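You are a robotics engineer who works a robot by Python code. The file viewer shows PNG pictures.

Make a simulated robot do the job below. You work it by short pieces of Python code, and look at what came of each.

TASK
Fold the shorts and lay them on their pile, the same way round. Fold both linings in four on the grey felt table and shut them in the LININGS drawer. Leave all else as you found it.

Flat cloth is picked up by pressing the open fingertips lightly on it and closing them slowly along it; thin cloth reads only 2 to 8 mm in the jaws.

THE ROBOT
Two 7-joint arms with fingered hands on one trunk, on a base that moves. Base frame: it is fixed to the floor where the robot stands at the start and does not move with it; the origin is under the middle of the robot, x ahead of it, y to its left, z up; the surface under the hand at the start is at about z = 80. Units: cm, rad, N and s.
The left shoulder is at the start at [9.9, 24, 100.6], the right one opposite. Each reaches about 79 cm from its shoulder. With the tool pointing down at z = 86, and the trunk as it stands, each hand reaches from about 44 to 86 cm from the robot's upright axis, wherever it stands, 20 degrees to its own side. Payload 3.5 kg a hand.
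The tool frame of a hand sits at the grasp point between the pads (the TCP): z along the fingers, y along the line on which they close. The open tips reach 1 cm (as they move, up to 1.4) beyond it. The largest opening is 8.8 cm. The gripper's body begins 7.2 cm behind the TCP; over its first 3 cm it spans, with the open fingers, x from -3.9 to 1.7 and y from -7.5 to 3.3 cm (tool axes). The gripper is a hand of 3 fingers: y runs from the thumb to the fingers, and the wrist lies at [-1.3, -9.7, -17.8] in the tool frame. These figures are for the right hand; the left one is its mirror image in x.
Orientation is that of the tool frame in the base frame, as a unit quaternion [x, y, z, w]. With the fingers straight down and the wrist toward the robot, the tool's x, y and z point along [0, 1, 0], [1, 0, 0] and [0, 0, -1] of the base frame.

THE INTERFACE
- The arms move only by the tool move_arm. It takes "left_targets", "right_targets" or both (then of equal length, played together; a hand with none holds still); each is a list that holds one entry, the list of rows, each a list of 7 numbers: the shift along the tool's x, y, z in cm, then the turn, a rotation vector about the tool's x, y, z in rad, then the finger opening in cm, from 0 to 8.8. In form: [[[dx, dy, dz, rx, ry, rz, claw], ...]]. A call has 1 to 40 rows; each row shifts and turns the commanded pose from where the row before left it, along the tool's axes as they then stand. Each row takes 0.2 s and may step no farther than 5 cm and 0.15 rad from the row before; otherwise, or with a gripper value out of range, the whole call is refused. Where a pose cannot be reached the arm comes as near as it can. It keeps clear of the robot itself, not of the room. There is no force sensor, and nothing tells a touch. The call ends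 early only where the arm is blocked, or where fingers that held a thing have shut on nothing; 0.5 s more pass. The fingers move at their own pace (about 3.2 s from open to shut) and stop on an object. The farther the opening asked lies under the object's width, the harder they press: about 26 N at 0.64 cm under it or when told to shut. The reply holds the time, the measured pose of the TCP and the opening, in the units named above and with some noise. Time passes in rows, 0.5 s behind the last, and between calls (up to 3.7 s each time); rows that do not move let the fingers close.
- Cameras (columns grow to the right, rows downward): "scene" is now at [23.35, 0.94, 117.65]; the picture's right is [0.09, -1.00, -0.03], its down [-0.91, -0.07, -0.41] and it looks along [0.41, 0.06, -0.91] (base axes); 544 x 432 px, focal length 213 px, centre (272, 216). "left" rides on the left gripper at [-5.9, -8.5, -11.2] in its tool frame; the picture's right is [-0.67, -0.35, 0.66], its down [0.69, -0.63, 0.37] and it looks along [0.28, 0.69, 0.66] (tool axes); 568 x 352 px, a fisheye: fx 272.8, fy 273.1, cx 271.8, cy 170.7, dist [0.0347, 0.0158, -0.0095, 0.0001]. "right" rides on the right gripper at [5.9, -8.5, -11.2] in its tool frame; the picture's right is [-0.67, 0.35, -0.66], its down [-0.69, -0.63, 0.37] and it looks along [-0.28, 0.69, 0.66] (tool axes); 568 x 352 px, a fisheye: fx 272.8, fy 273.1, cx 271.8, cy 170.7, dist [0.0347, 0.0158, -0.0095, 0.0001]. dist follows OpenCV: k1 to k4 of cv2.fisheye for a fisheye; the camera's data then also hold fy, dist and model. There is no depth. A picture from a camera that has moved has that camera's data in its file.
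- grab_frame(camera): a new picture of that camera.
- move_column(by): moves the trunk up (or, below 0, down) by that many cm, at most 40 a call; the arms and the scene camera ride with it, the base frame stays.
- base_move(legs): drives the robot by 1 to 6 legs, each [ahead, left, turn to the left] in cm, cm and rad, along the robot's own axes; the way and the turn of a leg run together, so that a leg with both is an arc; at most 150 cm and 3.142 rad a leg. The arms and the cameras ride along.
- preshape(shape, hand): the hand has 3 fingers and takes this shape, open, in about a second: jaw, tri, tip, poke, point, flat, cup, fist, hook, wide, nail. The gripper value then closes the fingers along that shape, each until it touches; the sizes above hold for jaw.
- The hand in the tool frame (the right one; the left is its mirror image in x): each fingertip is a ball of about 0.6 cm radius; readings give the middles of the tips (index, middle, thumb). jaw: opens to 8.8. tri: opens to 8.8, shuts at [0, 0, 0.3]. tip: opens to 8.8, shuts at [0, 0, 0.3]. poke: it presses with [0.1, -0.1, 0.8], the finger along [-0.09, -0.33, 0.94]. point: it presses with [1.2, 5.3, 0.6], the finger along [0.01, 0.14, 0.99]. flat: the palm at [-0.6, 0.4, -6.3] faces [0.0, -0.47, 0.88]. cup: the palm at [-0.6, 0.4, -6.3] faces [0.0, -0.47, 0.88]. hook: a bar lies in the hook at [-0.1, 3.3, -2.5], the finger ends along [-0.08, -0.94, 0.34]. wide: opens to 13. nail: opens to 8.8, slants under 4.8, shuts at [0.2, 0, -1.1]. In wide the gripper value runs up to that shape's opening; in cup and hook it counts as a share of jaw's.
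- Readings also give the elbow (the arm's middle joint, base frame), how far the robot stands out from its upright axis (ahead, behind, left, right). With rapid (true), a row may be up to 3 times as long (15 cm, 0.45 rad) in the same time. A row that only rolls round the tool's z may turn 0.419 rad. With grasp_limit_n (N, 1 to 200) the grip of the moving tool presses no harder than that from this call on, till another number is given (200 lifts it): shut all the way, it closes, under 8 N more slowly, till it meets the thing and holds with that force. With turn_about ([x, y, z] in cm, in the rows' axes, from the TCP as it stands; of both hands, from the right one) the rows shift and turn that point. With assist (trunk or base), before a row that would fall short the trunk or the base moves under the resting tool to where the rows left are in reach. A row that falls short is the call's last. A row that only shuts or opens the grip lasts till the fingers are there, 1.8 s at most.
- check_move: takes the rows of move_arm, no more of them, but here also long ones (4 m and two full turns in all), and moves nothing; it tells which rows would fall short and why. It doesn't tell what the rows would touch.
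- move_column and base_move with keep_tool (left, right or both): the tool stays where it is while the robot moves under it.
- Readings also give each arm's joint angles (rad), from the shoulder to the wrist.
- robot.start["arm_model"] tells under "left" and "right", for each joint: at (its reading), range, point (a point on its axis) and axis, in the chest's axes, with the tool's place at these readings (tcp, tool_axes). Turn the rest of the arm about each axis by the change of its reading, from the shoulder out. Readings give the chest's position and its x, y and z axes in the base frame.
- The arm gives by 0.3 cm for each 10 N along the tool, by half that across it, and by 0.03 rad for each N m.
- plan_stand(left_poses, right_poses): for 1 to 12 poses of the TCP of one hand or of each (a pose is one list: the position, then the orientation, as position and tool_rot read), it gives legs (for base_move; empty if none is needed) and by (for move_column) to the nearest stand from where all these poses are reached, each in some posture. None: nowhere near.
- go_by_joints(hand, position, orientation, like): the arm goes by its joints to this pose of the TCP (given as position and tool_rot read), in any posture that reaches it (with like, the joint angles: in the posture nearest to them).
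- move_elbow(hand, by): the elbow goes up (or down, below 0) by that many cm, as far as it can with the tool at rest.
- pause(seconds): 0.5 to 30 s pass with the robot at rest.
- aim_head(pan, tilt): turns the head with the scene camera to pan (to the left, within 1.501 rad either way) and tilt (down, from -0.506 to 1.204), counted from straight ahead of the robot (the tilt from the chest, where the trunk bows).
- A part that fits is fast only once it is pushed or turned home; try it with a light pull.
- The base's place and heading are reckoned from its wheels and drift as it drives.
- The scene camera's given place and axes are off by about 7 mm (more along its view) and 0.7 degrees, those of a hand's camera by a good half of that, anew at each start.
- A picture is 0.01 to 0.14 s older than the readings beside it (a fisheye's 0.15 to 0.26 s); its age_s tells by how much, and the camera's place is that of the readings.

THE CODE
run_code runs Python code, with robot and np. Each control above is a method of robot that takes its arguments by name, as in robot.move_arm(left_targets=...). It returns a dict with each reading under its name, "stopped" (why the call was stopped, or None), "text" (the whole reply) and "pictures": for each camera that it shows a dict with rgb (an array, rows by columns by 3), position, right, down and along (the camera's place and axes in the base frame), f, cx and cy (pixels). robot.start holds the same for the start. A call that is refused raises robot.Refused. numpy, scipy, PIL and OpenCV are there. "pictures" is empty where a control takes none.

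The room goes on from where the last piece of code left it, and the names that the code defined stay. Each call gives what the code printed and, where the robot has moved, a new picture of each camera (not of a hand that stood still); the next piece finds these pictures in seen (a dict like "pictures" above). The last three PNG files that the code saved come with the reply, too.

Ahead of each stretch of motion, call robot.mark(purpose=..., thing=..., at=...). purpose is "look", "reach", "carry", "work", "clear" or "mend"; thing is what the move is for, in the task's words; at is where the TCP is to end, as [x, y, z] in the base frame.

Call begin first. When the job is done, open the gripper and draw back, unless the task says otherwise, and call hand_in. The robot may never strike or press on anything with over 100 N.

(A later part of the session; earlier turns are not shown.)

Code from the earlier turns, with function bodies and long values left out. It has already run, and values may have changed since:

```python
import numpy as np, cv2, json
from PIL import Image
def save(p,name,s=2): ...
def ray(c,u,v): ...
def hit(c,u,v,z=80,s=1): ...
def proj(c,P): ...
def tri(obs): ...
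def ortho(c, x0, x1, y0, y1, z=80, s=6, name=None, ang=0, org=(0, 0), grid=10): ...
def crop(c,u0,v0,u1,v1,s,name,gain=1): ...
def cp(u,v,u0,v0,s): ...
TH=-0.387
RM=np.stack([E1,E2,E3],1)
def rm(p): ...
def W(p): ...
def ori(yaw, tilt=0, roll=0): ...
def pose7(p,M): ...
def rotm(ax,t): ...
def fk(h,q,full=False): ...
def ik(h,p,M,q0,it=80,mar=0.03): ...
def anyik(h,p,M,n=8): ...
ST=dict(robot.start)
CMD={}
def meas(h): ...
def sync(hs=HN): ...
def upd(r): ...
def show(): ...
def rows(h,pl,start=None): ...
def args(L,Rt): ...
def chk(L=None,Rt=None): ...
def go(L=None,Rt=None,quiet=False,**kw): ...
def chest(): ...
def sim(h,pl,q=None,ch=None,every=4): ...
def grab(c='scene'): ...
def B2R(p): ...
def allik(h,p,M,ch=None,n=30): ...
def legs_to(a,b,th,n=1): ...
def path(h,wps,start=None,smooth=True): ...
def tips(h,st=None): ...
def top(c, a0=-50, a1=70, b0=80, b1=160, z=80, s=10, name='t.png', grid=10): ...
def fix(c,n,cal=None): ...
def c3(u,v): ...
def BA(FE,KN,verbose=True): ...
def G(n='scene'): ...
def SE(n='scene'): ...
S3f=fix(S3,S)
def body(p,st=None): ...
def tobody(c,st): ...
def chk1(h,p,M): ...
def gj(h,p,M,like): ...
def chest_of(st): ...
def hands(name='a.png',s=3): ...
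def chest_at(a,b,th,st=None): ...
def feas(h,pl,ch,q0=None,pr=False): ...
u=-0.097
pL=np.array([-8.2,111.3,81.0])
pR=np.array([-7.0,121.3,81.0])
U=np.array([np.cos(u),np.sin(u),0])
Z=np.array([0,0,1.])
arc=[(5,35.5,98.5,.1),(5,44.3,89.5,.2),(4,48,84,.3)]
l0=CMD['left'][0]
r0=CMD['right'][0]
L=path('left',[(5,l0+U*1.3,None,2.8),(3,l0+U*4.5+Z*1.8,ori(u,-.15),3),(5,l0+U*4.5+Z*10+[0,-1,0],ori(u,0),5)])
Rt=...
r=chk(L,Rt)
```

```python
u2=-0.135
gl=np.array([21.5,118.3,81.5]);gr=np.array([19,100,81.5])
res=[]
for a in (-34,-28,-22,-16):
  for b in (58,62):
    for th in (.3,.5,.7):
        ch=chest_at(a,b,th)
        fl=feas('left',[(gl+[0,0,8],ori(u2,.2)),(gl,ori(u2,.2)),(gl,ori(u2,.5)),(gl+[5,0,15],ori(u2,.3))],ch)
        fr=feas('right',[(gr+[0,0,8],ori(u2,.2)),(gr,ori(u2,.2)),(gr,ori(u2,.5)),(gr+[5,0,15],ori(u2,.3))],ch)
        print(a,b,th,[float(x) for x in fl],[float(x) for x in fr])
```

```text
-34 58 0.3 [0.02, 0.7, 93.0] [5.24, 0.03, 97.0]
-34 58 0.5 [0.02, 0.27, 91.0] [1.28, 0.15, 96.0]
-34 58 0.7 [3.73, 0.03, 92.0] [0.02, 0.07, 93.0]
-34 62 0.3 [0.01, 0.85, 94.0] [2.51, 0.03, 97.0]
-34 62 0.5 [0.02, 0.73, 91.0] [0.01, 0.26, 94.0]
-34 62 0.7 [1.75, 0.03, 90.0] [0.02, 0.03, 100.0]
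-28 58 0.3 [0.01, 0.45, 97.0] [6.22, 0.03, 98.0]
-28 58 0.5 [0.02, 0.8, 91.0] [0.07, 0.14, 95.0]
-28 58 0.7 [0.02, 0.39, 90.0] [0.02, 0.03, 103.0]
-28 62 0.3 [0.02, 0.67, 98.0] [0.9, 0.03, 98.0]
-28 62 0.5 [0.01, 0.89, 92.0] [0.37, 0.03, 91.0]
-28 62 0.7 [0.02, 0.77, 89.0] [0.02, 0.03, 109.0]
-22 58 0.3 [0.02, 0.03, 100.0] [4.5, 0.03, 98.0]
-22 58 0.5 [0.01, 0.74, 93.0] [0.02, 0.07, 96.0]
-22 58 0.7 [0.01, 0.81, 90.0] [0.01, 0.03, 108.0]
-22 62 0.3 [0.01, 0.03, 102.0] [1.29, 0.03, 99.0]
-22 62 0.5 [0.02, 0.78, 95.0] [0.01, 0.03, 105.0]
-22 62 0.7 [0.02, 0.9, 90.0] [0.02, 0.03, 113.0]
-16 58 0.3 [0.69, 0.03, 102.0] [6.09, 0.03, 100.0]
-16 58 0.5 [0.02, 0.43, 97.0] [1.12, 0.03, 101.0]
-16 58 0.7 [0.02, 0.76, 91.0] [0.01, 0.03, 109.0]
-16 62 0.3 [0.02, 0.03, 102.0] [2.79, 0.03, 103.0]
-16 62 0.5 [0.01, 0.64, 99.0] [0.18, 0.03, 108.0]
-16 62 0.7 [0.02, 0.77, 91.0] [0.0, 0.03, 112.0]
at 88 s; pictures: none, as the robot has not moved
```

```python
def base_now():
    x,y,t=ST['robot x, y, heading'];p=B2R([x,y,0]);return p[0],p[1],t-TH
def rel(p,M,stand,dz=0):
    a,b,th=stand;a0,b0,t0=base_now();Q=rotm([0,0,1],t0-th)
    return Q@(np.array(p,float)-[a,b,0])+[a0,b0,dz],Q@M
for stand in [(-30,62,.6),(-30,62,.75),(-24,62,.75),(-26,58,.7),(-20,60,.9)]:
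    print(stand)
    feas('right',[(gr,ori(u2,.2)),(gr,ori(u2,.5))],chest_at(*stand),q0=np.array([1.7,.2,-.9,1.5,.6,-1.4,1.8]),pr=True)
    pr_=[(*rel(gr+[0,0,dz],ori(u2,t),stand),5) for dz,t in [(14,.2),(0,.2),(0,.5)]]
    pl_=[(*rel(gl+[0,0,dz],ori(u2,t),stand),5) for dz,t in [(14,.2),(0,.2),(0,.5)]]
    print([l[:330] for l in robot.check_move(**args(pl_,pr_))['text'].split('\n') if 'fingertips' not in l])
```

```text
(-30, 62, 0.6)
right [ 19.  100.   81.5] [ 1.44 -0.17 -0.44  1.22  0.75 -2.82  2.51] 0.0 [ 6. 75. 84.]
right [ 19.  100.   81.5] [ 1.43 -0.13 -0.69  1.21  0.62 -2.79  2.57] 0.02 [ 6. 74. 84.]
["right hand would fall short: row 3 (row 3: the arm would meet the robot's body; short by 0.0 cm and 0.07 rad; another posture of the arm reaches the last pose; with assist the robot looks for a place from which the rows are in reach)"]
(-30, 62, 0.75)
right [ 19.  100.   81.5] [ 1.26 -0.18 -0.22  1.46  0.44 -2.83  2.28] 0.0 [ 3. 77. 80.]
right [ 19.  100.   81.5] [ 1.23 -0.08 -0.49  1.44  0.32 -2.79  2.35] 0.0 [ 5. 76. 79.]
["right hand would fall short: row 3 (row 3: the arm would meet the robot's body; short by 0.0 cm and 0.052 rad; another posture of the arm reaches the last pose; with assist the robot looks for a place from which the rows are in reach)"]
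(-24, 62, 0.75)
right [ 19.  100.   81.5] [ 1.2  -0.37 -0.22  1.5   0.2  -2.82  2.23] 0.01 [ 3. 78. 80.]
right [ 19.  100.   81.5] [ 1.15 -0.27 -0.48  1.46  0.1  -2.79  2.3 ] 0.02 [ 5. 76. 78.]
["right hand would fall short: row 3 (row 3: the arm would meet the robot's body; short by 0.0 cm and 0.209 rad; the last pose is in reach with the trunk moved by 10.0 cm; with assist the robot looks for a place from which the rows are in reach)"]
(-26, 58, 0.7)
right [ 19.  100.   81.5] [ 1.43 -0.26 -0.32  1.17  0.58 -2.83  2.5 ] 0.01 [ 6. 75. 84.]
right [ 19.  100.   81.5] [ 1.41 -0.22 -0.56  1.13  0.46 -2.81  2.56] 0.02 [ 7. 74. 84.]
["right hand would fall short: row 3 (row 3: the arm would meet the robot's body; short by 0.0 cm and 0.157 rad; the last pose is in reach with the trunk moved by 5.0 cm; with assist the robot looks for a place from which the rows are in reach)"]
(-20, 60, 0.9)
right [ 19.  100.   81.5] [ 1.1  -0.37 -0.19  1.64  0.08 -2.83  2.2 ] 0.97 [ 4. 78. 78.]
right [ 19.  100.   81.5] [ 1.07 -0.31 -0.39  1.55 -0.06 -2.83  2.27] 0.02 [ 6. 77. 77.]
["right hand would fall short: row 3 (row 3: the arm would meet the robot's body; short by 0.0 cm and 0.227 rad; the last pose is in reach with the trunk moved by 10.0 cm; with assist the robot looks for a place from which the rows are in reach)"]
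at 88 s; pictures: scene
```

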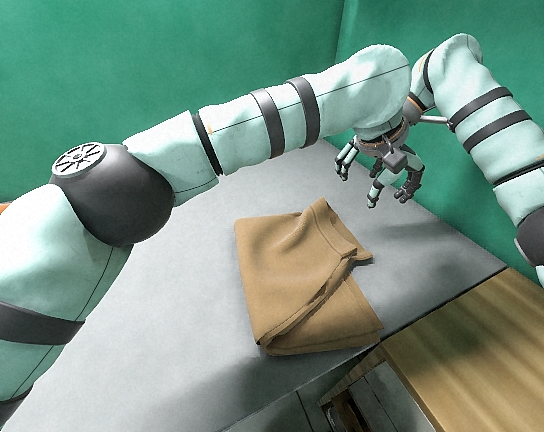

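```python
robot.mark(purpose="clear",thing="shorts",at=list(W([45,114,106])))
upd(robot.move_column(by=13));sync();show();print(ST['chest axes'])
for stand in [(-30,63,.6),(-24,63,.6),(-24,63,.75),(-18,63,.7)]:
  for yr in (u2+.15,u2+.35):
    print(stand,yr)
    feas('right',[(gr,ori(yr,.2)),(gr,ori(yr,.5))],chest_at(*stand),q0=np.array([1.9,.2,-1.2,1.5,1.2,-1.6,1.8]),pr=True)
  feas('left',[(gl,ori(u2,.2)),(gl,ori(u2,.5))],chest_at(*stand),pr=True)
```

```text
t 90.6 stopped None base [ 2.2 61.2] 1.159 out [71.0, 26.0, 31.0, 34.0] trunk [-21.4, 24.0] chest [  3.1  63.1 113.7]
left [ 44.03 104.51 108.79] cmd [ 44.03 104.51 108.79] z [ 0.01  0.03 -1.  ] y [ 1.  -0.1  0. ] gap 4.86 q [1.957, -0.052, -0.737, 0.442, 1.827, -1.478, 0.014] elb [  8.3  94.9 119.9]
right [ 44.58 112.59 111.86] cmd [ 44.58 112.59 111.86] z [ 0.03  0.06 -1.  ] y [-0.96  0.29 -0.01] gap 5.0 q [1.847, 0.548, -0.546, 0.23, 2.386, -2.33, -0.632] elb [ 40.6  84.7 122.6]
[[0.708, 0.6884, -0.1576], [-0.6969, 0.7171, 0.0014], [0.114, 0.1088, 0.9875]]
(-30, 63, 0.6) 0.014999999999999986
right [ 19.  100.   81.5] [ 1.5   0.04 -1.48  0.84  1.15 -1.77  2.42] 0.01 [  7.  71. 106.]
right [ 19.  100.   81.5] [ 1.48 -0.06 -1.62  0.78  1.   -1.9   2.63] 0.01 [  4.  72. 104.]
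(-30, 63, 0.6) 0.21499999999999997
right [ 19.  100.   81.5] [ 1.48  0.16 -1.49  1.04  1.05 -1.66  2.3 ] 0.01 [ 10.  69. 106.]
right [ 19.  100.   81.5] [ 1.46  0.1  -1.63  1.05  0.86 -1.81  2.56] 0.0 [  8.  70. 104.]
left [ 21.5 118.3  81.5] [ 1.36  0.38 -0.91  0.19  2.19 -0.85 -0.89] 0.59 [-14. 104. 106.]
left [ 21.5 118.3  81.5] [ 1.18  0.45 -0.68  0.41  2.37 -0.73 -1.25] 0.01 [-18. 106. 102.]
(-24, 63, 0.6) 0.014999999999999986
right [ 19.  100.   81.5] [ 1.51  0.   -1.49  0.98  1.25 -1.96  2.63] 0.01 [ 12.  72. 105.]
right [ 19.  100.   81.5] [ 1.49 -0.12 -1.64  0.88  1.14 -2.11  2.81] 0.01 [  9.  73. 104.]
(-24, 63, 0.6) 0.21499999999999997
right [ 19.  100.   81.5] [ 1.49  0.11 -1.51  1.16  1.13 -1.84  2.49] 0.01 [ 15.  70. 106.]
right [ 19.  100.   81.5] [ 1.47  0.03 -1.65  1.14  0.99 -2.02  2.72] 0.0 [ 13.  71. 104.]
left [ 21.5 118.3  81.5] [ 1.17  0.75 -1.04  0.9   2.   -0.7  -0.51] 0.01 [-17. 112. 104.]
left [ 21.5 118.3  81.5] [ 0.94  0.71 -0.72  0.97  2.17 -0.57 -0.97] 0.01 [-21. 111.  99.]
(-24, 63, 0.75) 0.014999999999999986
right [ 19.  100.   81.5] [ 1.46  0.24 -1.49  1.23  1.37 -2.13  2.84] 0.01 [ 16.  73. 106.]
right [ 19.  100.   81.5] [ 1.33  0.11 -1.44  1.14  1.13 -2.42  2.97] 0.02 [ 13.  73. 101.]
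(-24, 63, 0.75) 0.21499999999999997
right [ 19.  100.   81.5] [ 1.44  0.33 -1.51  1.38  1.22 -1.98  2.67] 0.0 [ 19.  71. 106.]
right [ 19.  100.   81.5] [ 1.43  0.23 -1.64  1.34  1.11 -2.21  2.91] 0.0 [ 16.  73. 104.]
left [ 21.5 118.3  81.5] [ 1.32  0.37 -0.93  0.43  2.08 -0.86 -0.77] 0.01 [-14. 106. 104.]
left [ 21.5 118.3  81.5] [ 1.12  0.42 -0.7   0.61  2.22 -0.72 -1.13] 0.02 [-19. 107. 100.]
(-18, 63, 0.7) 0.014999999999999986
right [ 19.  100.   81.5] [ 1.48  0.07 -1.5   1.2   1.45 -2.24  2.96] 0.01 [ 19.  74. 105.]
right [ 19.  100.   81.5] [ 1.21 -0.09 -1.29  1.08  0.99 -2.58  2.97] 0.0 [14. 73. 98.]
(-18, 63, 0.7) 0.21499999999999997
right [ 19.  100.   81.5] [ 1.48  0.16 -1.53  1.35  1.3  -2.1   2.79] 0.0 [ 21.  73. 105.]
right [ 19.  100.   81.5] [ 1.38  0.06 -1.57  1.3   1.13 -2.39  2.97] 0.0 [ 18.  73. 102.]
left [ 21.5 118.3  81.5] [ 1.15  0.79 -1.09  1.08  1.96 -0.68 -0.47] 0.0 [-18. 113. 104.]
left [ 21.5 118.3  81.5] [ 0.9   0.74 -0.77  1.11  2.15 -0.57 -0.94] 0.01 [-21. 111.  99.]
at 91 s; pictures: scene, right, left
```

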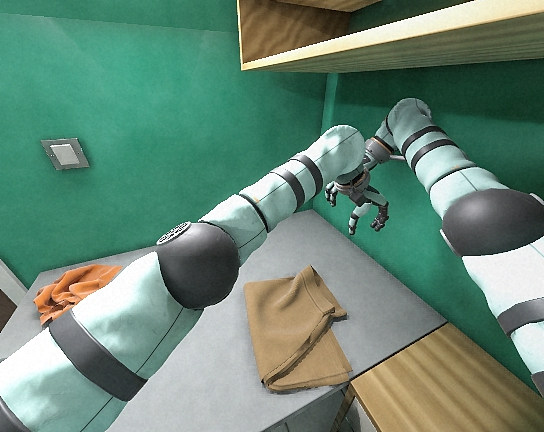

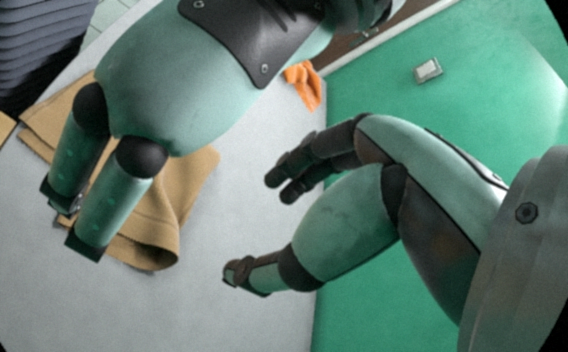

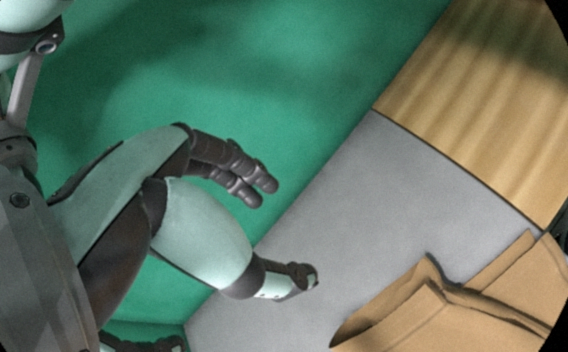

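```python
Sd=SE();crop(Sd,220,0,544,160,4,'a.png',1.2)
def hitp(c,u,v,ax,val):
    d=ray(c,u,v)@RM;p=np.array(c['position'])@RM;return np.round(p+d*(val-p[ax])/d[ax],1)
print(rm(Sd['position']))
for uv in [(345,72),(400,67),(470,62),(540,57)]: print(uv,hitp(Sd,*uv,0,68.5))
z=hitp(Sd,400,67,0,68.5)[2]
for uv in [(241,70),(400,37),(540,11)]: print(uv,hitp(Sd,*uv,2,z))
```

```text
[  9.7  76.2 136.3]
(345, 72) [ 68.5 150.3 140.2]
(400, 67) [ 68.5 127.6 140.4]
(470, 62) [ 68.5 110.6 140.3]
(540, 57) [ 68.5 100.  140.3]
(241, 70) [ 31.9 154.9 140.4]
(400, 37) [ 32.2  96.8 140.4]
(540, 11) [ 33.1  86.9 140.4]
at 91 s; pictures: a.png
```

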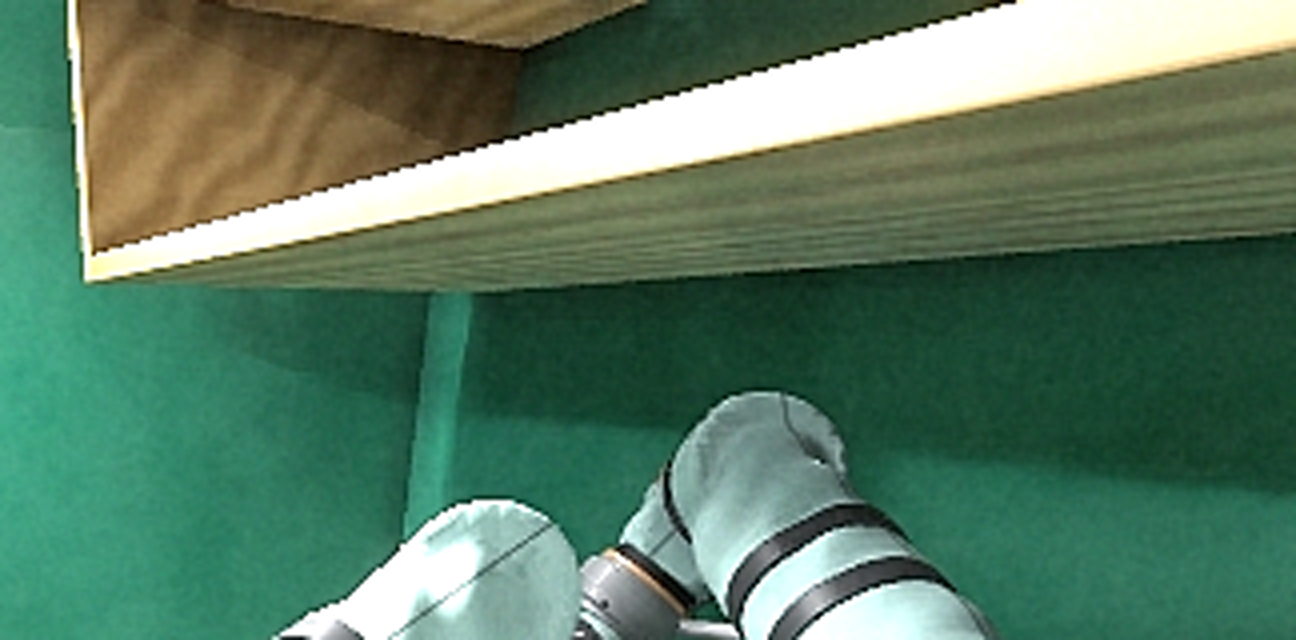

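```python
stand=(-26,63,.62);yr=0.17;yl=u2-0.05
pl1,Ml1=rel(gl+[-4,-2,14],ori(yl,.2),stand);pr1,Mr1=rel(gr+[-1,-2,14],ori(yr,.2),stand)
print(pl1,pr1)
L=path('left',[(6,(33,111,104),ori(0.1,.05),6),(11,pl1,Ml1,6.5)])
Rt=path('right',[(6,(42,108,105),ori(2.1,.05),6),(11,pr1,Mr1,6.5)])
r=chk(L,Rt)
sim('right',Rt);sim('left',L)
```

```text
[ 12.16081985 129.23951993  95.5       ] [ 21.98291892 113.79068924  95.5       ]
left_targets 17 maxstep 3.31 0.034
right_targets 17 maxstep 2.72 0.127
every row is in reach
left fingertips at the last pose, as now bent (base frame): [[62.9, 114.4, 96.0], [62.9, 115.8, 96.0], [56.8, 115.1, 94.8]]
right fingertips at the last pose, as now bent (base frame): [[65.9, 98.5, 96.0], [66.3, 97.0, 95.9], [60.2, 96.1, 94.7]]
right 3 [ 43.3 109.  107.4] [ 1.36  0.87 -0.53  1.27  2.18 -1.82 -0.01] err 0.0 elb [ 51.  77. 112.]
right 7 [ 39.5 108.4 102.9] [ 1.21  0.94 -0.62  1.7   1.69 -1.52  0.63] err 0.01 elb [ 53.  73. 109.]
right 11 [ 30.6 110.9  98.6] [ 1.32  0.71 -0.9   1.83  1.25 -1.79  1.59] err 0.01 elb [ 48.  79. 108.]
right 15 [ 22.8 113.4  95.8] [ 1.44  0.32 -1.06  1.55  1.3  -2.34  2.41] err 0.01 elb [ 38.  86. 107.]
right 16 [ 22.  113.8  95.5] [ 1.46  0.24 -1.06  1.45  1.36 -2.47  2.59] err 0.01 elb [ 35.  87. 107.]
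left 3 [ 37.2 108.3 105.8] [ 1.67  0.26 -0.81  1.06  1.74 -1.48  0.35] err 0.0 elb [  0. 103. 114.]
left 7 [ 28.8 114.2 102.3] [ 1.45  0.52 -0.78  1.34  1.69 -1.43  0.39] err 0.0 elb [ -9. 107. 110.]
left 11 [ 19.4 122.3  98.4] [ 1.25  0.71 -0.67  1.37  1.7  -1.33  0.18] err 0.0 elb [-16. 107. 107.]
left 15 [ 12.8 128.6  95.8] [ 1.14  0.78 -0.57  1.26  1.73 -1.24 -0.04] err 0.0 elb [-20. 106. 105.]
left 16 [ 12.2 129.2  95.5] [ 1.12  0.79 -0.56  1.25  1.72 -1.22 -0.05] err 0.02 elb [-20. 106. 105.]
at 91 s; pictures: scene
```

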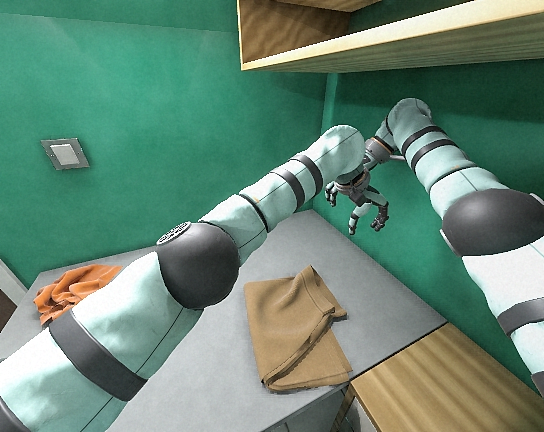

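```python
print('foot',rm(hit(S3f,478,1215,0,3)),rm(hit(S3f,452,1215,0,3)))
robot.mark(purpose="reach",thing="shorts",at=list(W(gr)))
go(L,Rt)
upd(robot.base_move(legs=legs_to(-24.5,62,.62)));sync();show()
upd(robot.aim_head(pan=0.1,tilt=0.65))
Se=G();Re=G('right');Le=G('left')
Image.fromarray(np.hstack([top(c,8,48,86,128,z=81.5,s=13,name=None,grid=5) for c in (Se,Re,Le)])).save('a.png')
```

```text
foot [-41.4  90.9   0. ] [-45.   91.1   0. ]
t 95.0 stopped None base [ 2.2 61.2] 1.159 out [71.0, 26.0, 47.0, 30.0] trunk [-21.4, 24.0] chest [  2.8  63.1 113.7]
left [ 11.94 129.07  95.59] cmd [ 12.16 129.24  95.5 ] z [ 0.19  0.07 -0.98] y [0.92 0.34 0.21] gap 6.5 q [1.112, 0.801, -0.552, 1.29, 1.709, -1.223, -0.021] elb [-21.  105.9 104.7]
right [ 21.65 113.74  95.61] cmd [ 21.98 113.79  95.5 ] z [ 0.16  0.14 -0.98] y [0.74 0.64 0.21] gap 6.8 q [1.321, 0.145, -0.874, 1.477, 1.204, -2.602, 2.517] elb [ 33.4  85.8 102.8]
t 97.6 stopped None base [-24.3  62.1] 0.623 out [71.0, 26.0, 47.0, 30.0] trunk [-21.5, 24.0] chest [-23.   63.3 113.7]
left [ 18.6  115.34  95.59] cmd [ 18.6  115.34  95.59] z [ 0.2  -0.04 -0.98] y [ 0.96 -0.18  0.21] gap 6.5 q [1.112, 0.801, -0.552, 1.29, 1.709, -1.223, -0.021] elb [-21.6 112.4 104.7]
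right [19.1  97.21 95.61] cmd [19.1  97.21 95.61] z [ 0.2   0.04 -0.98] y [0.96 0.17 0.21] gap 6.8 q [1.321, 0.147, -0.874, 1.477, 1.204, -2.601, 2.515] elb [ 14.9  67.3 102.8]
at 99 s; pictures: scene, right, left, a.png
```

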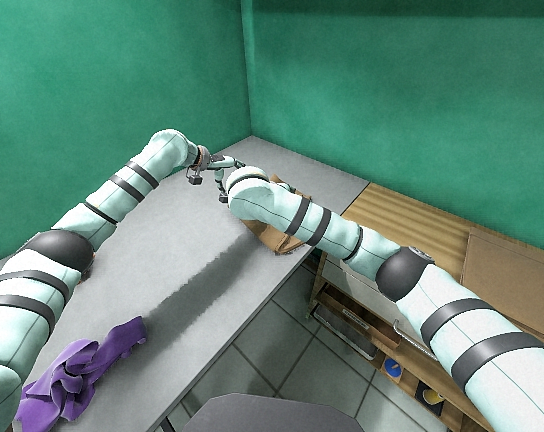

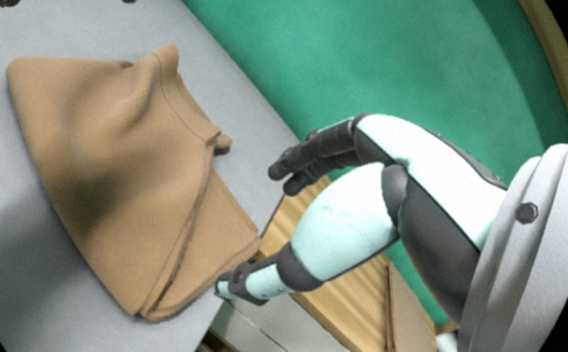

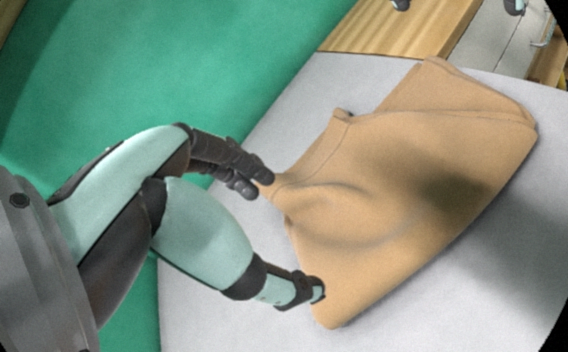

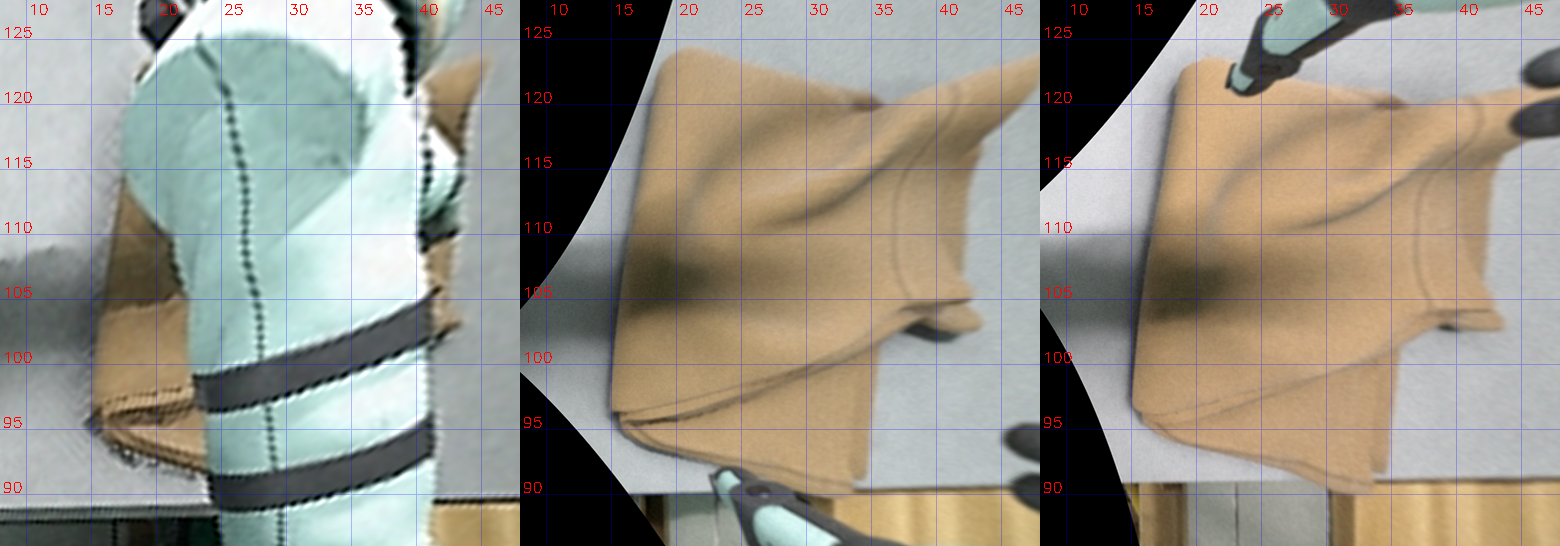

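```python
def scoop(thumb_xy,yaw,g0,g1,t0,t1,back=1.0,zt=80.55,n=12):
    # thumb slides on the table toward the fingers, which give way by 'back'
    d=np.array([np.cos(yaw),np.sin(yaw),0]);T0=np.array([*thumb_xy,zt]);F0=(g0+1.25)*np.cos(t0);out=[]
    for k in np.linspace(0,1,n+1):
        g=g0+(g1-g0)*k;t=t0+(t1-t0)*k;h=(g+1.25)/2;M=ori(yaw,t)
        th=T0+d*(F0-back*k-2*h*np.cos(t));out.append((th+h*M[:,1]-.25*M[:,2],M,g))
    return out
sl=scoop((16.3,118.3),yl,6.5,1.2,.17,.45);sr=scoop((13.8,99.6),yr,6.5,1.2,.17,.45)
def approach(h,s,n1=7,n2=4,up=4):
    return path(h,[(n1,s[0][0]+[0,0,up],s[0][1],s[0][2]),(n2,s[0][0],s[0][1],s[0][2])])
def shut(s,n=5): return [(s[-1][0],s[-1][1],max(0,s[-1][2]-.5*(i+1))) for i in range(n)]
L=approach('left',sl)+sl+shut(sl);Rt=approach('right',sr)+sr+shut(sr)
print(np.round(sl[0][0],1),np.round(sl[-1][0],1),np.round(sr[0][0],1),np.round(sr[-1][0],1))
r=chk(L,Rt)
if 'every row' in r['text']:
    go(L,Rt);hands('a.png')
```

```text
[ 20.  117.6  81.5] [ 21.6 117.3  81.3] [ 17.5 100.2  81.5] [ 19.1 100.5  81.3]
left_targets 29 maxstep 1.78 0.023
right_targets 29 maxstep 1.83 0.023
every row is in reach
left fingertips at the last pose, as now bent (base frame): [[67.0, 98.0, 82.6], [67.8, 99.3, 82.7], [61.4, 102.3, 79.4]]
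right fingertips at the last pose, as now bent (base frame): [[59.3, 85.4, 82.6], [59.0, 84.0, 82.6], [52.4, 86.4, 79.4]]
t 105.4 stopped None base [-24.3  62.1] 0.623 out [73.0, 26.0, 40.0, 31.0] trunk [-21.5, 24.0] chest [-23.2  63.1 113.7]
left [ 21.58 117.29  81.65] cmd [ 21.63 117.3   81.31] z [ 0.43 -0.08 -0.9 ] y [ 0.88 -0.17  0.44] gap 1.03 q [0.942, 0.503, -0.339, 0.84, 1.815, -0.888, -0.857] elb [-19.1 106.8  96.9]
right [ 18.99 100.4   81.53] cmd [ 19.15 100.52  81.31] z [ 0.43  0.08 -0.9 ] y [0.89 0.15 0.44] gap 1.2 q [1.286, -0.003, -1.318, 1.054, 0.709, -2.037, 2.51] elb [ 10.6  69.2 100. ]
at 106 s; pictures: scene, right, left, a.png
```

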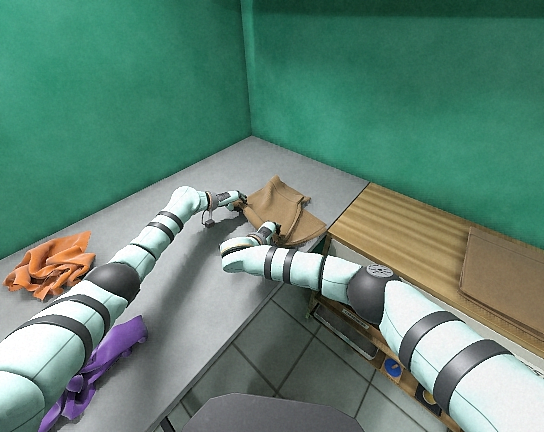

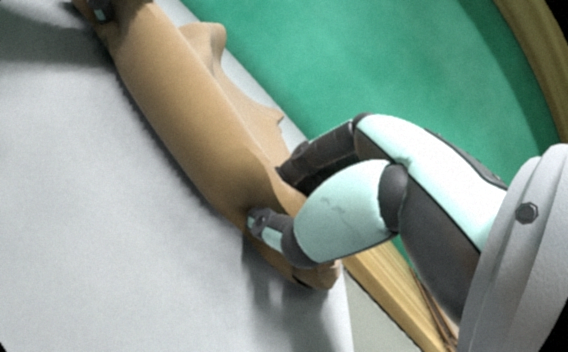

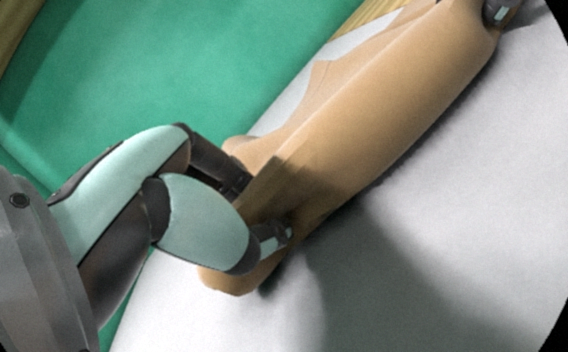

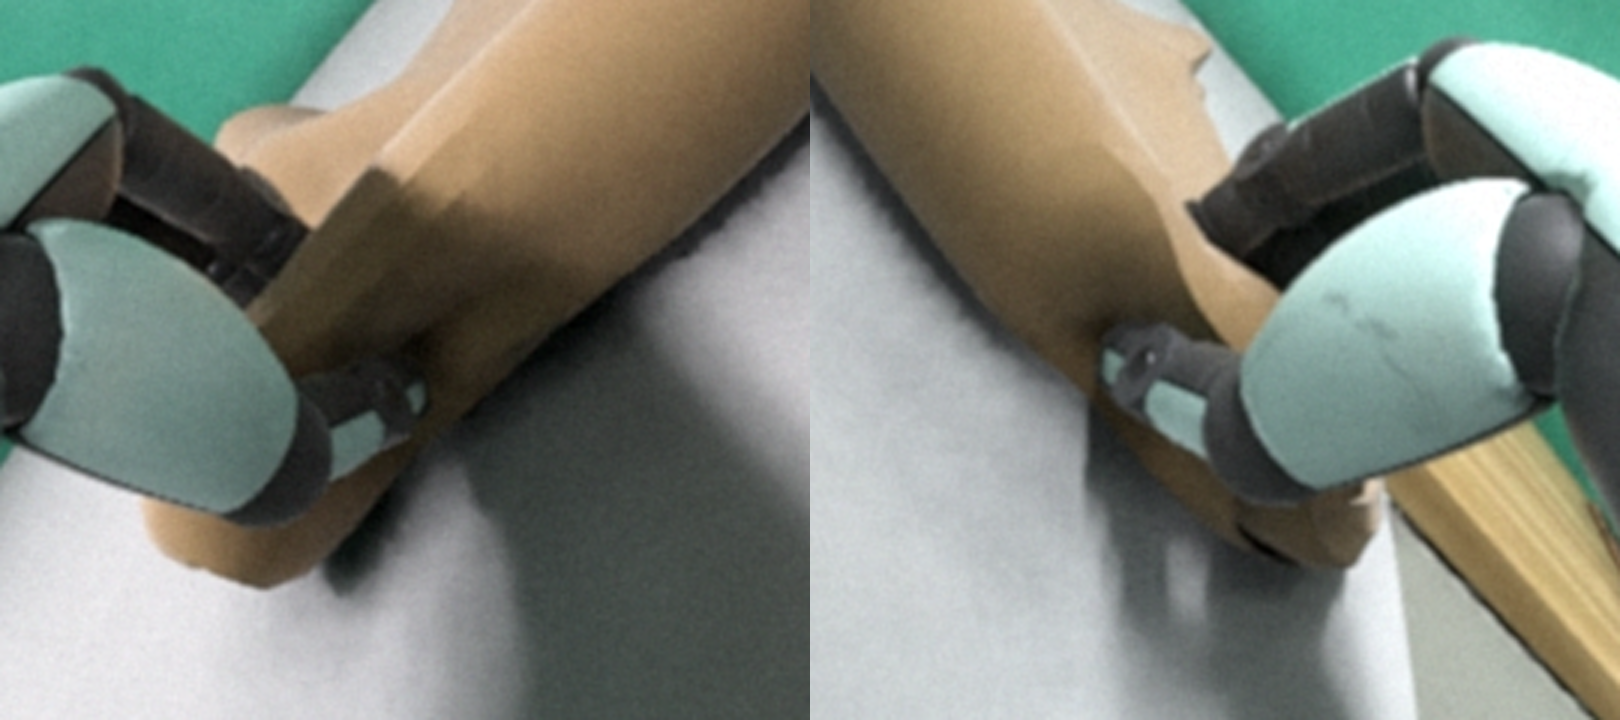

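```python
robot.mark(purpose="carry",thing="shorts",at=list(W([40.4,31.5,85])))
l0,Ml0,_=CMD['left'];r0,Mr0,_=CMD['right']
mid0=(l0+r0)/2;dl=l0-mid0;dr=r0-mid0
def pair(mid,rot,tilt):
    Q=rotm([0,0,1],rot);mid=np.array(mid,float)
    return (mid+Q@dl,ori(yl+rot,tilt)),(mid+Q@dr,ori(yr+rot,tilt))
def two(wps,g=0):
    A=[(n,*pair(m,ro,t)[0],g) for n,m,ro,t in wps];B=[(n,*pair(m,ro,t)[1],g) for n,m,ro,t in wps]
    return path('left',A),path('right',B)
a0,b0,t0=base_now();rotF=np.pi/2-np.arctan2(dl[1],dl[0]);print(rotF,np.linalg.norm(l0-r0))
midF=np.array([a0+57*np.cos(t0),b0+57*np.sin(t0),109])
L,Rt=two([(6,mid0+[2.5,-.5,10],0,.4),(6,mid0+[5,-2,23],.1,.3),(9,midF,t0+rotF,.25)])
r=chk(L,Rt)
if 'every row' in r['text']:
    go(L,Rt);save(grab(),'a.png',2)
```

```text
0.14702859820586722 16.96680771973158
left_targets 21 maxstep 2.63 0.075
right_targets 21 maxstep 2.69 0.075
every row is in reach
left fingertips at the last pose, as now bent (base frame): [[55.5, 88.4, 109.0], [55.2, 89.5, 109.0], [54.0, 88.1, 109.1]]
right fingertips at the last pose, as now bent (base frame): [[59.3, 72.9, 109.0], [59.9, 71.5, 109.0], [58.0, 71.8, 109.0]]
t 111.1 stopped None base [-24.3  62.1] 0.623 out [61.0, 26.0, 43.0, 44.0] trunk [-21.5, 24.0] chest [-22.9  63.2 113.8]
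left [ 16.97 102.14 109.  ] cmd [ 17.03 102.28 109.  ] z [ 0.21  0.14 -0.97] y [0.81 0.54 0.25] gap 0.87 q [1.506, 0.833, -0.869, 1.908, 1.421, -1.967, 1.829] elb [-17.1 111.9 114.7]
right [ 26.99  88.31 108.98] cmd [ 26.93  88.5  109.  ] z [ 0.15  0.2  -0.97] y [0.57 0.78 0.25] gap 1.04 q [1.295, 0.75, -0.569, 1.901, 1.384, -1.868, 1.356] elb [ 24.6  52.5 108.7]
at 111 s; pictures: scene, right, left, a.png
```

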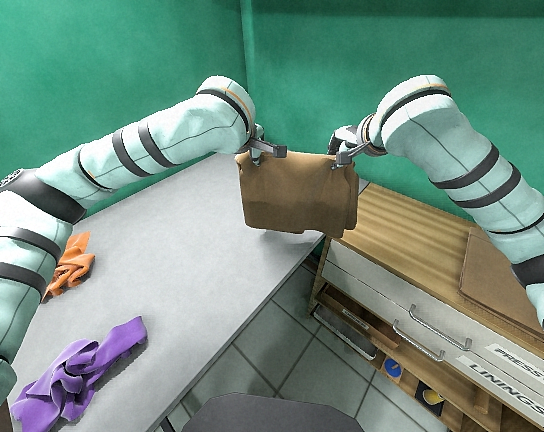

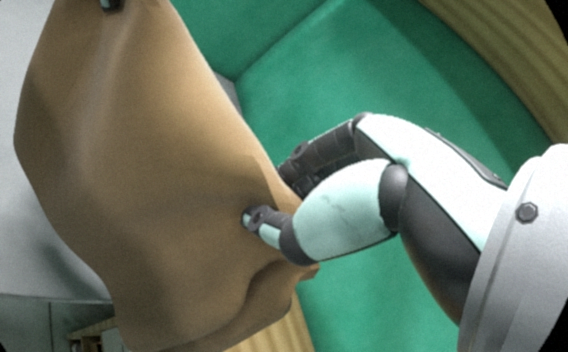

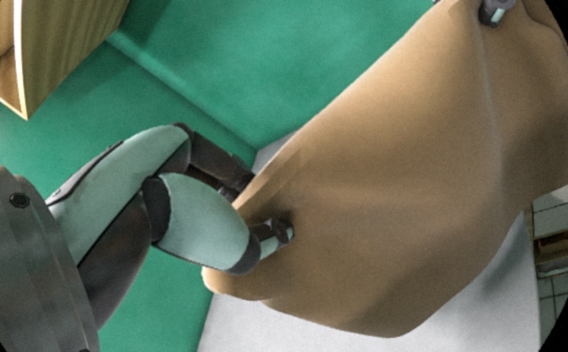

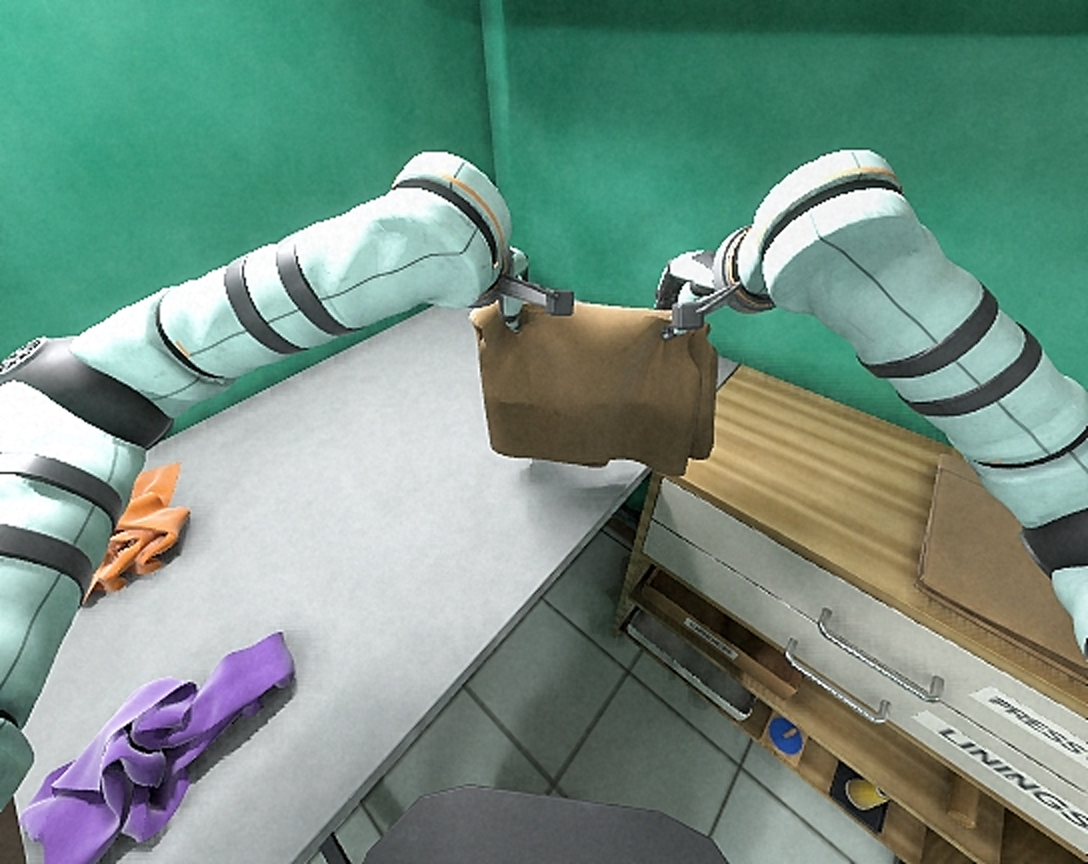

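```python
upd(robot.base_move(legs=legs_to(-13,40.5,0)));sync();show()
Sf=G();Rf=G('right');Lf=G('left');save(Sf,'a.png',3)
top(Sf,25,75,15,65,z=83,s=16,name='b.png',grid=5);
```

```text
t 114.5 stopped None base [-14.   40.3] 0.009 out [61.0, 26.0, 43.0, 44.0] trunk [-21.5, 23.9] chest [-11.6  40.5 113.8]
left [ 43.52  49.53 109.02] cmd [ 43.52  49.53 109.02] z [ 0.25 -0.   -0.97] y [ 0.97 -0.02  0.25] gap 0.68 q [1.51, 0.833, -0.869, 1.902, 1.424, -1.967, 1.826] elb [ 21.2  77.2 114.7]
right [ 43.72  32.45 108.98] cmd [ 43.72  32.45 108.98] z [ 0.23  0.08 -0.97] y [0.92 0.31 0.25] gap 1.04 q [1.295, 0.75, -0.565, 1.897, 1.386, -1.864, 1.354] elb [ 21.1   4.6 108.7]
at 115 s; pictures: scene, right, left, a.png, b.png
```

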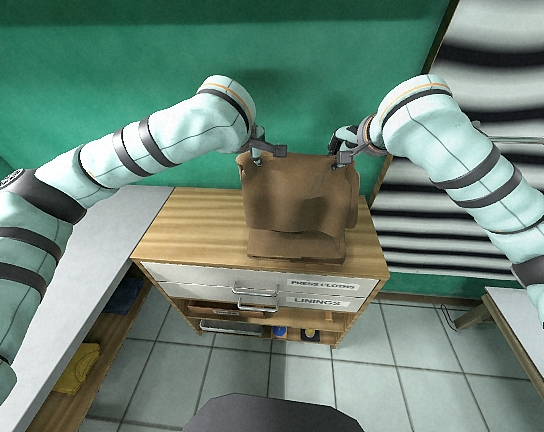

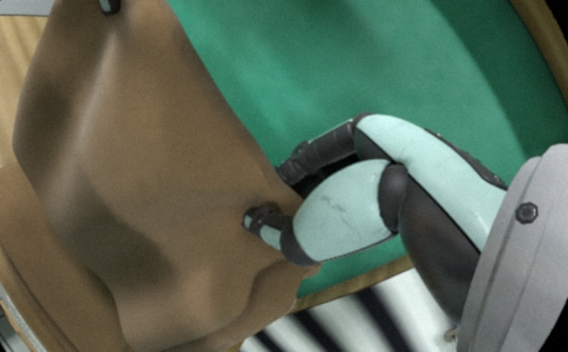

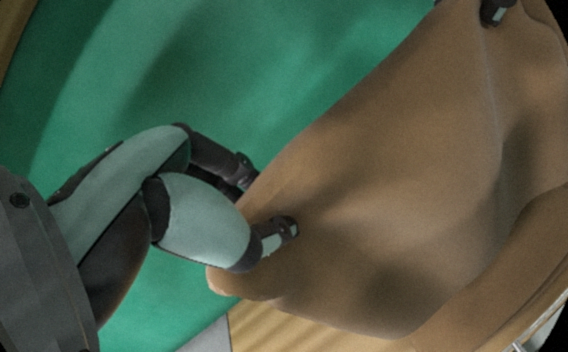

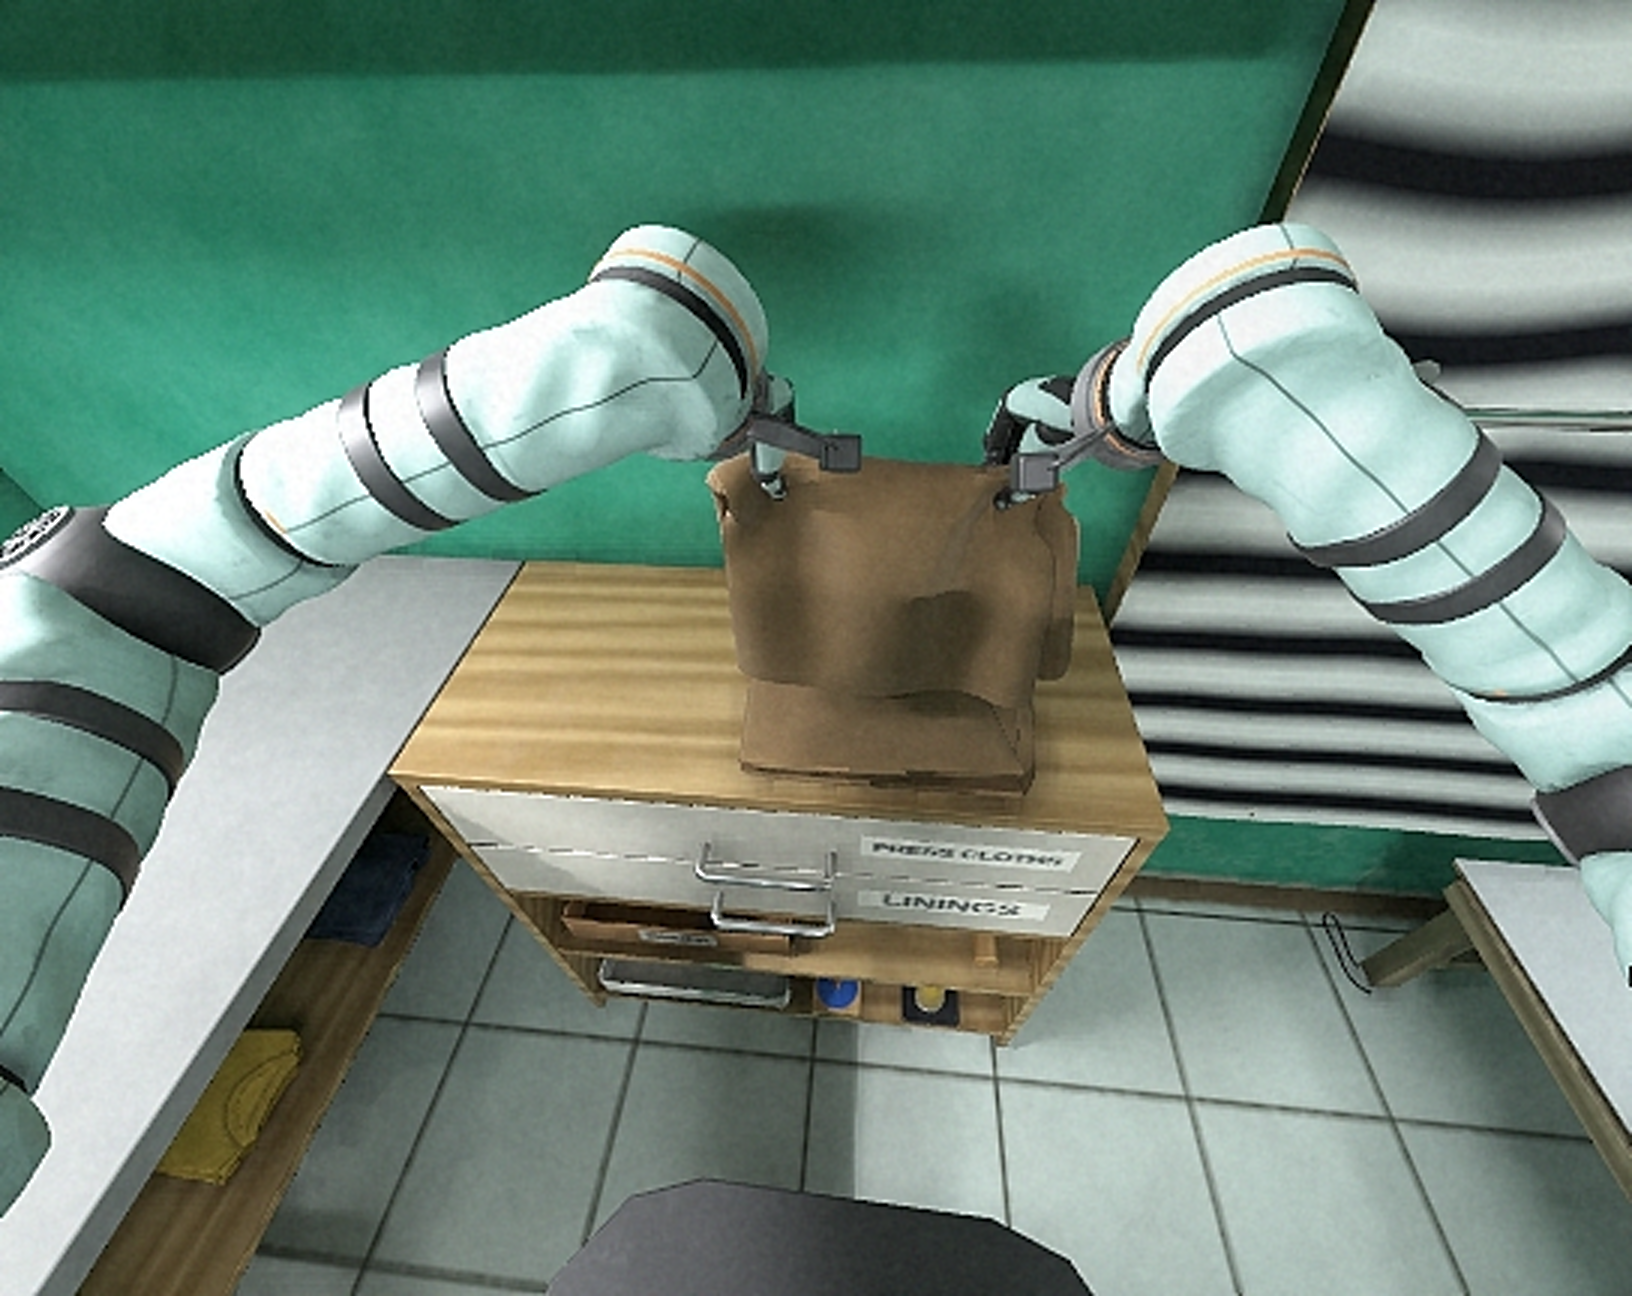

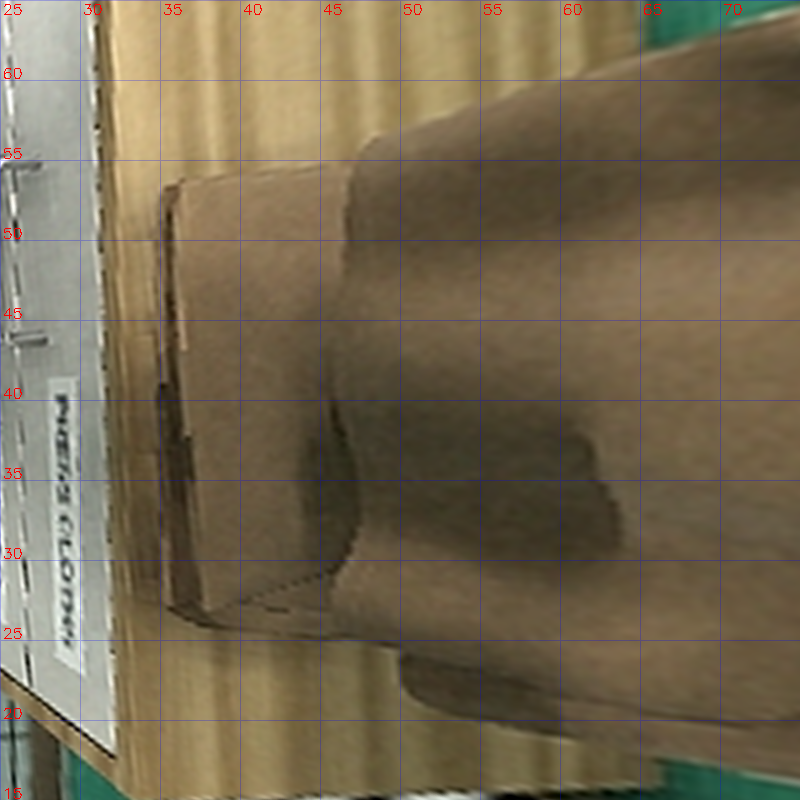

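```python
l0,Ml0,_=CMD['left'];r0,Mr0,_=CMD['right']
ylN=np.arctan2(Ml0[1,1],Ml0[0,1]);yrN=np.arctan2(Mr0[1,1],Mr0[0,1])
W_=[(7,57.5,108,.25),(2,57.8,105.5,.25),(4,53,98.5,.35),(4,46.5,91,.55),(5,39.7,85.3,.75)]
L=path('left',[(n,(a-.9,49.5+(a-40)*.055,z),ori(ylN+.04,t),0) for n,a,z,t in W_])
Rt=path('right',[(n,(a+.7,32.5+(a-40)*.055,z),ori(yrN,t),0) for n,a,z,t in W_])
r=chk(L,Rt)
if 'every row' in r['text']:
    go(L,Rt);Sg=G();save(Sg,'a.png',3);top(Sg,25,75,15,65,z=84.5,s=16,name='b.png',grid=5)
```

```text
left_targets 22 maxstep 2.63 0.05
right_targets 22 maxstep 2.7 0.05
every row is in reach
left fingertips at the last pose, as now bent (base frame): [[55.4, 30.4, 85.8], [55.8, 31.9, 85.7], [54.3, 31.0, 85.0]]
right fingertips at the last pose, as now bent (base frame): [[50.9, 15.4, 86.0], [50.6, 14.1, 85.8], [49.6, 15.4, 85.1]]
t 121.4 stopped None base [-14.   40.3] 0.011 out [56.0, 26.0, 44.0, 44.0] trunk [-21.5, 23.9] chest [-11.9  40.7 113.8]
left [38.7  49.61 85.39] cmd [38.8  49.48 85.3 ] z [ 0.68  0.01 -0.73] y [0.73 0.01 0.68] gap 0.67 q [0.827, 0.672, -1.218, 1.997, -0.045, -1.695, 2.094] elb [12.4 78.4 94.9]
right [40.26 32.65 85.35] cmd [40.4  32.48 85.3 ] z [ 0.65  0.22 -0.73] y [0.69 0.23 0.68] gap 1.06 q [0.419, 0.541, -0.654, 1.967, -0.19, -0.806, 1.196] elb [ 3.5  3.9 88.1]
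at 122 s; pictures: scene, right, left, a.png, b.png
```

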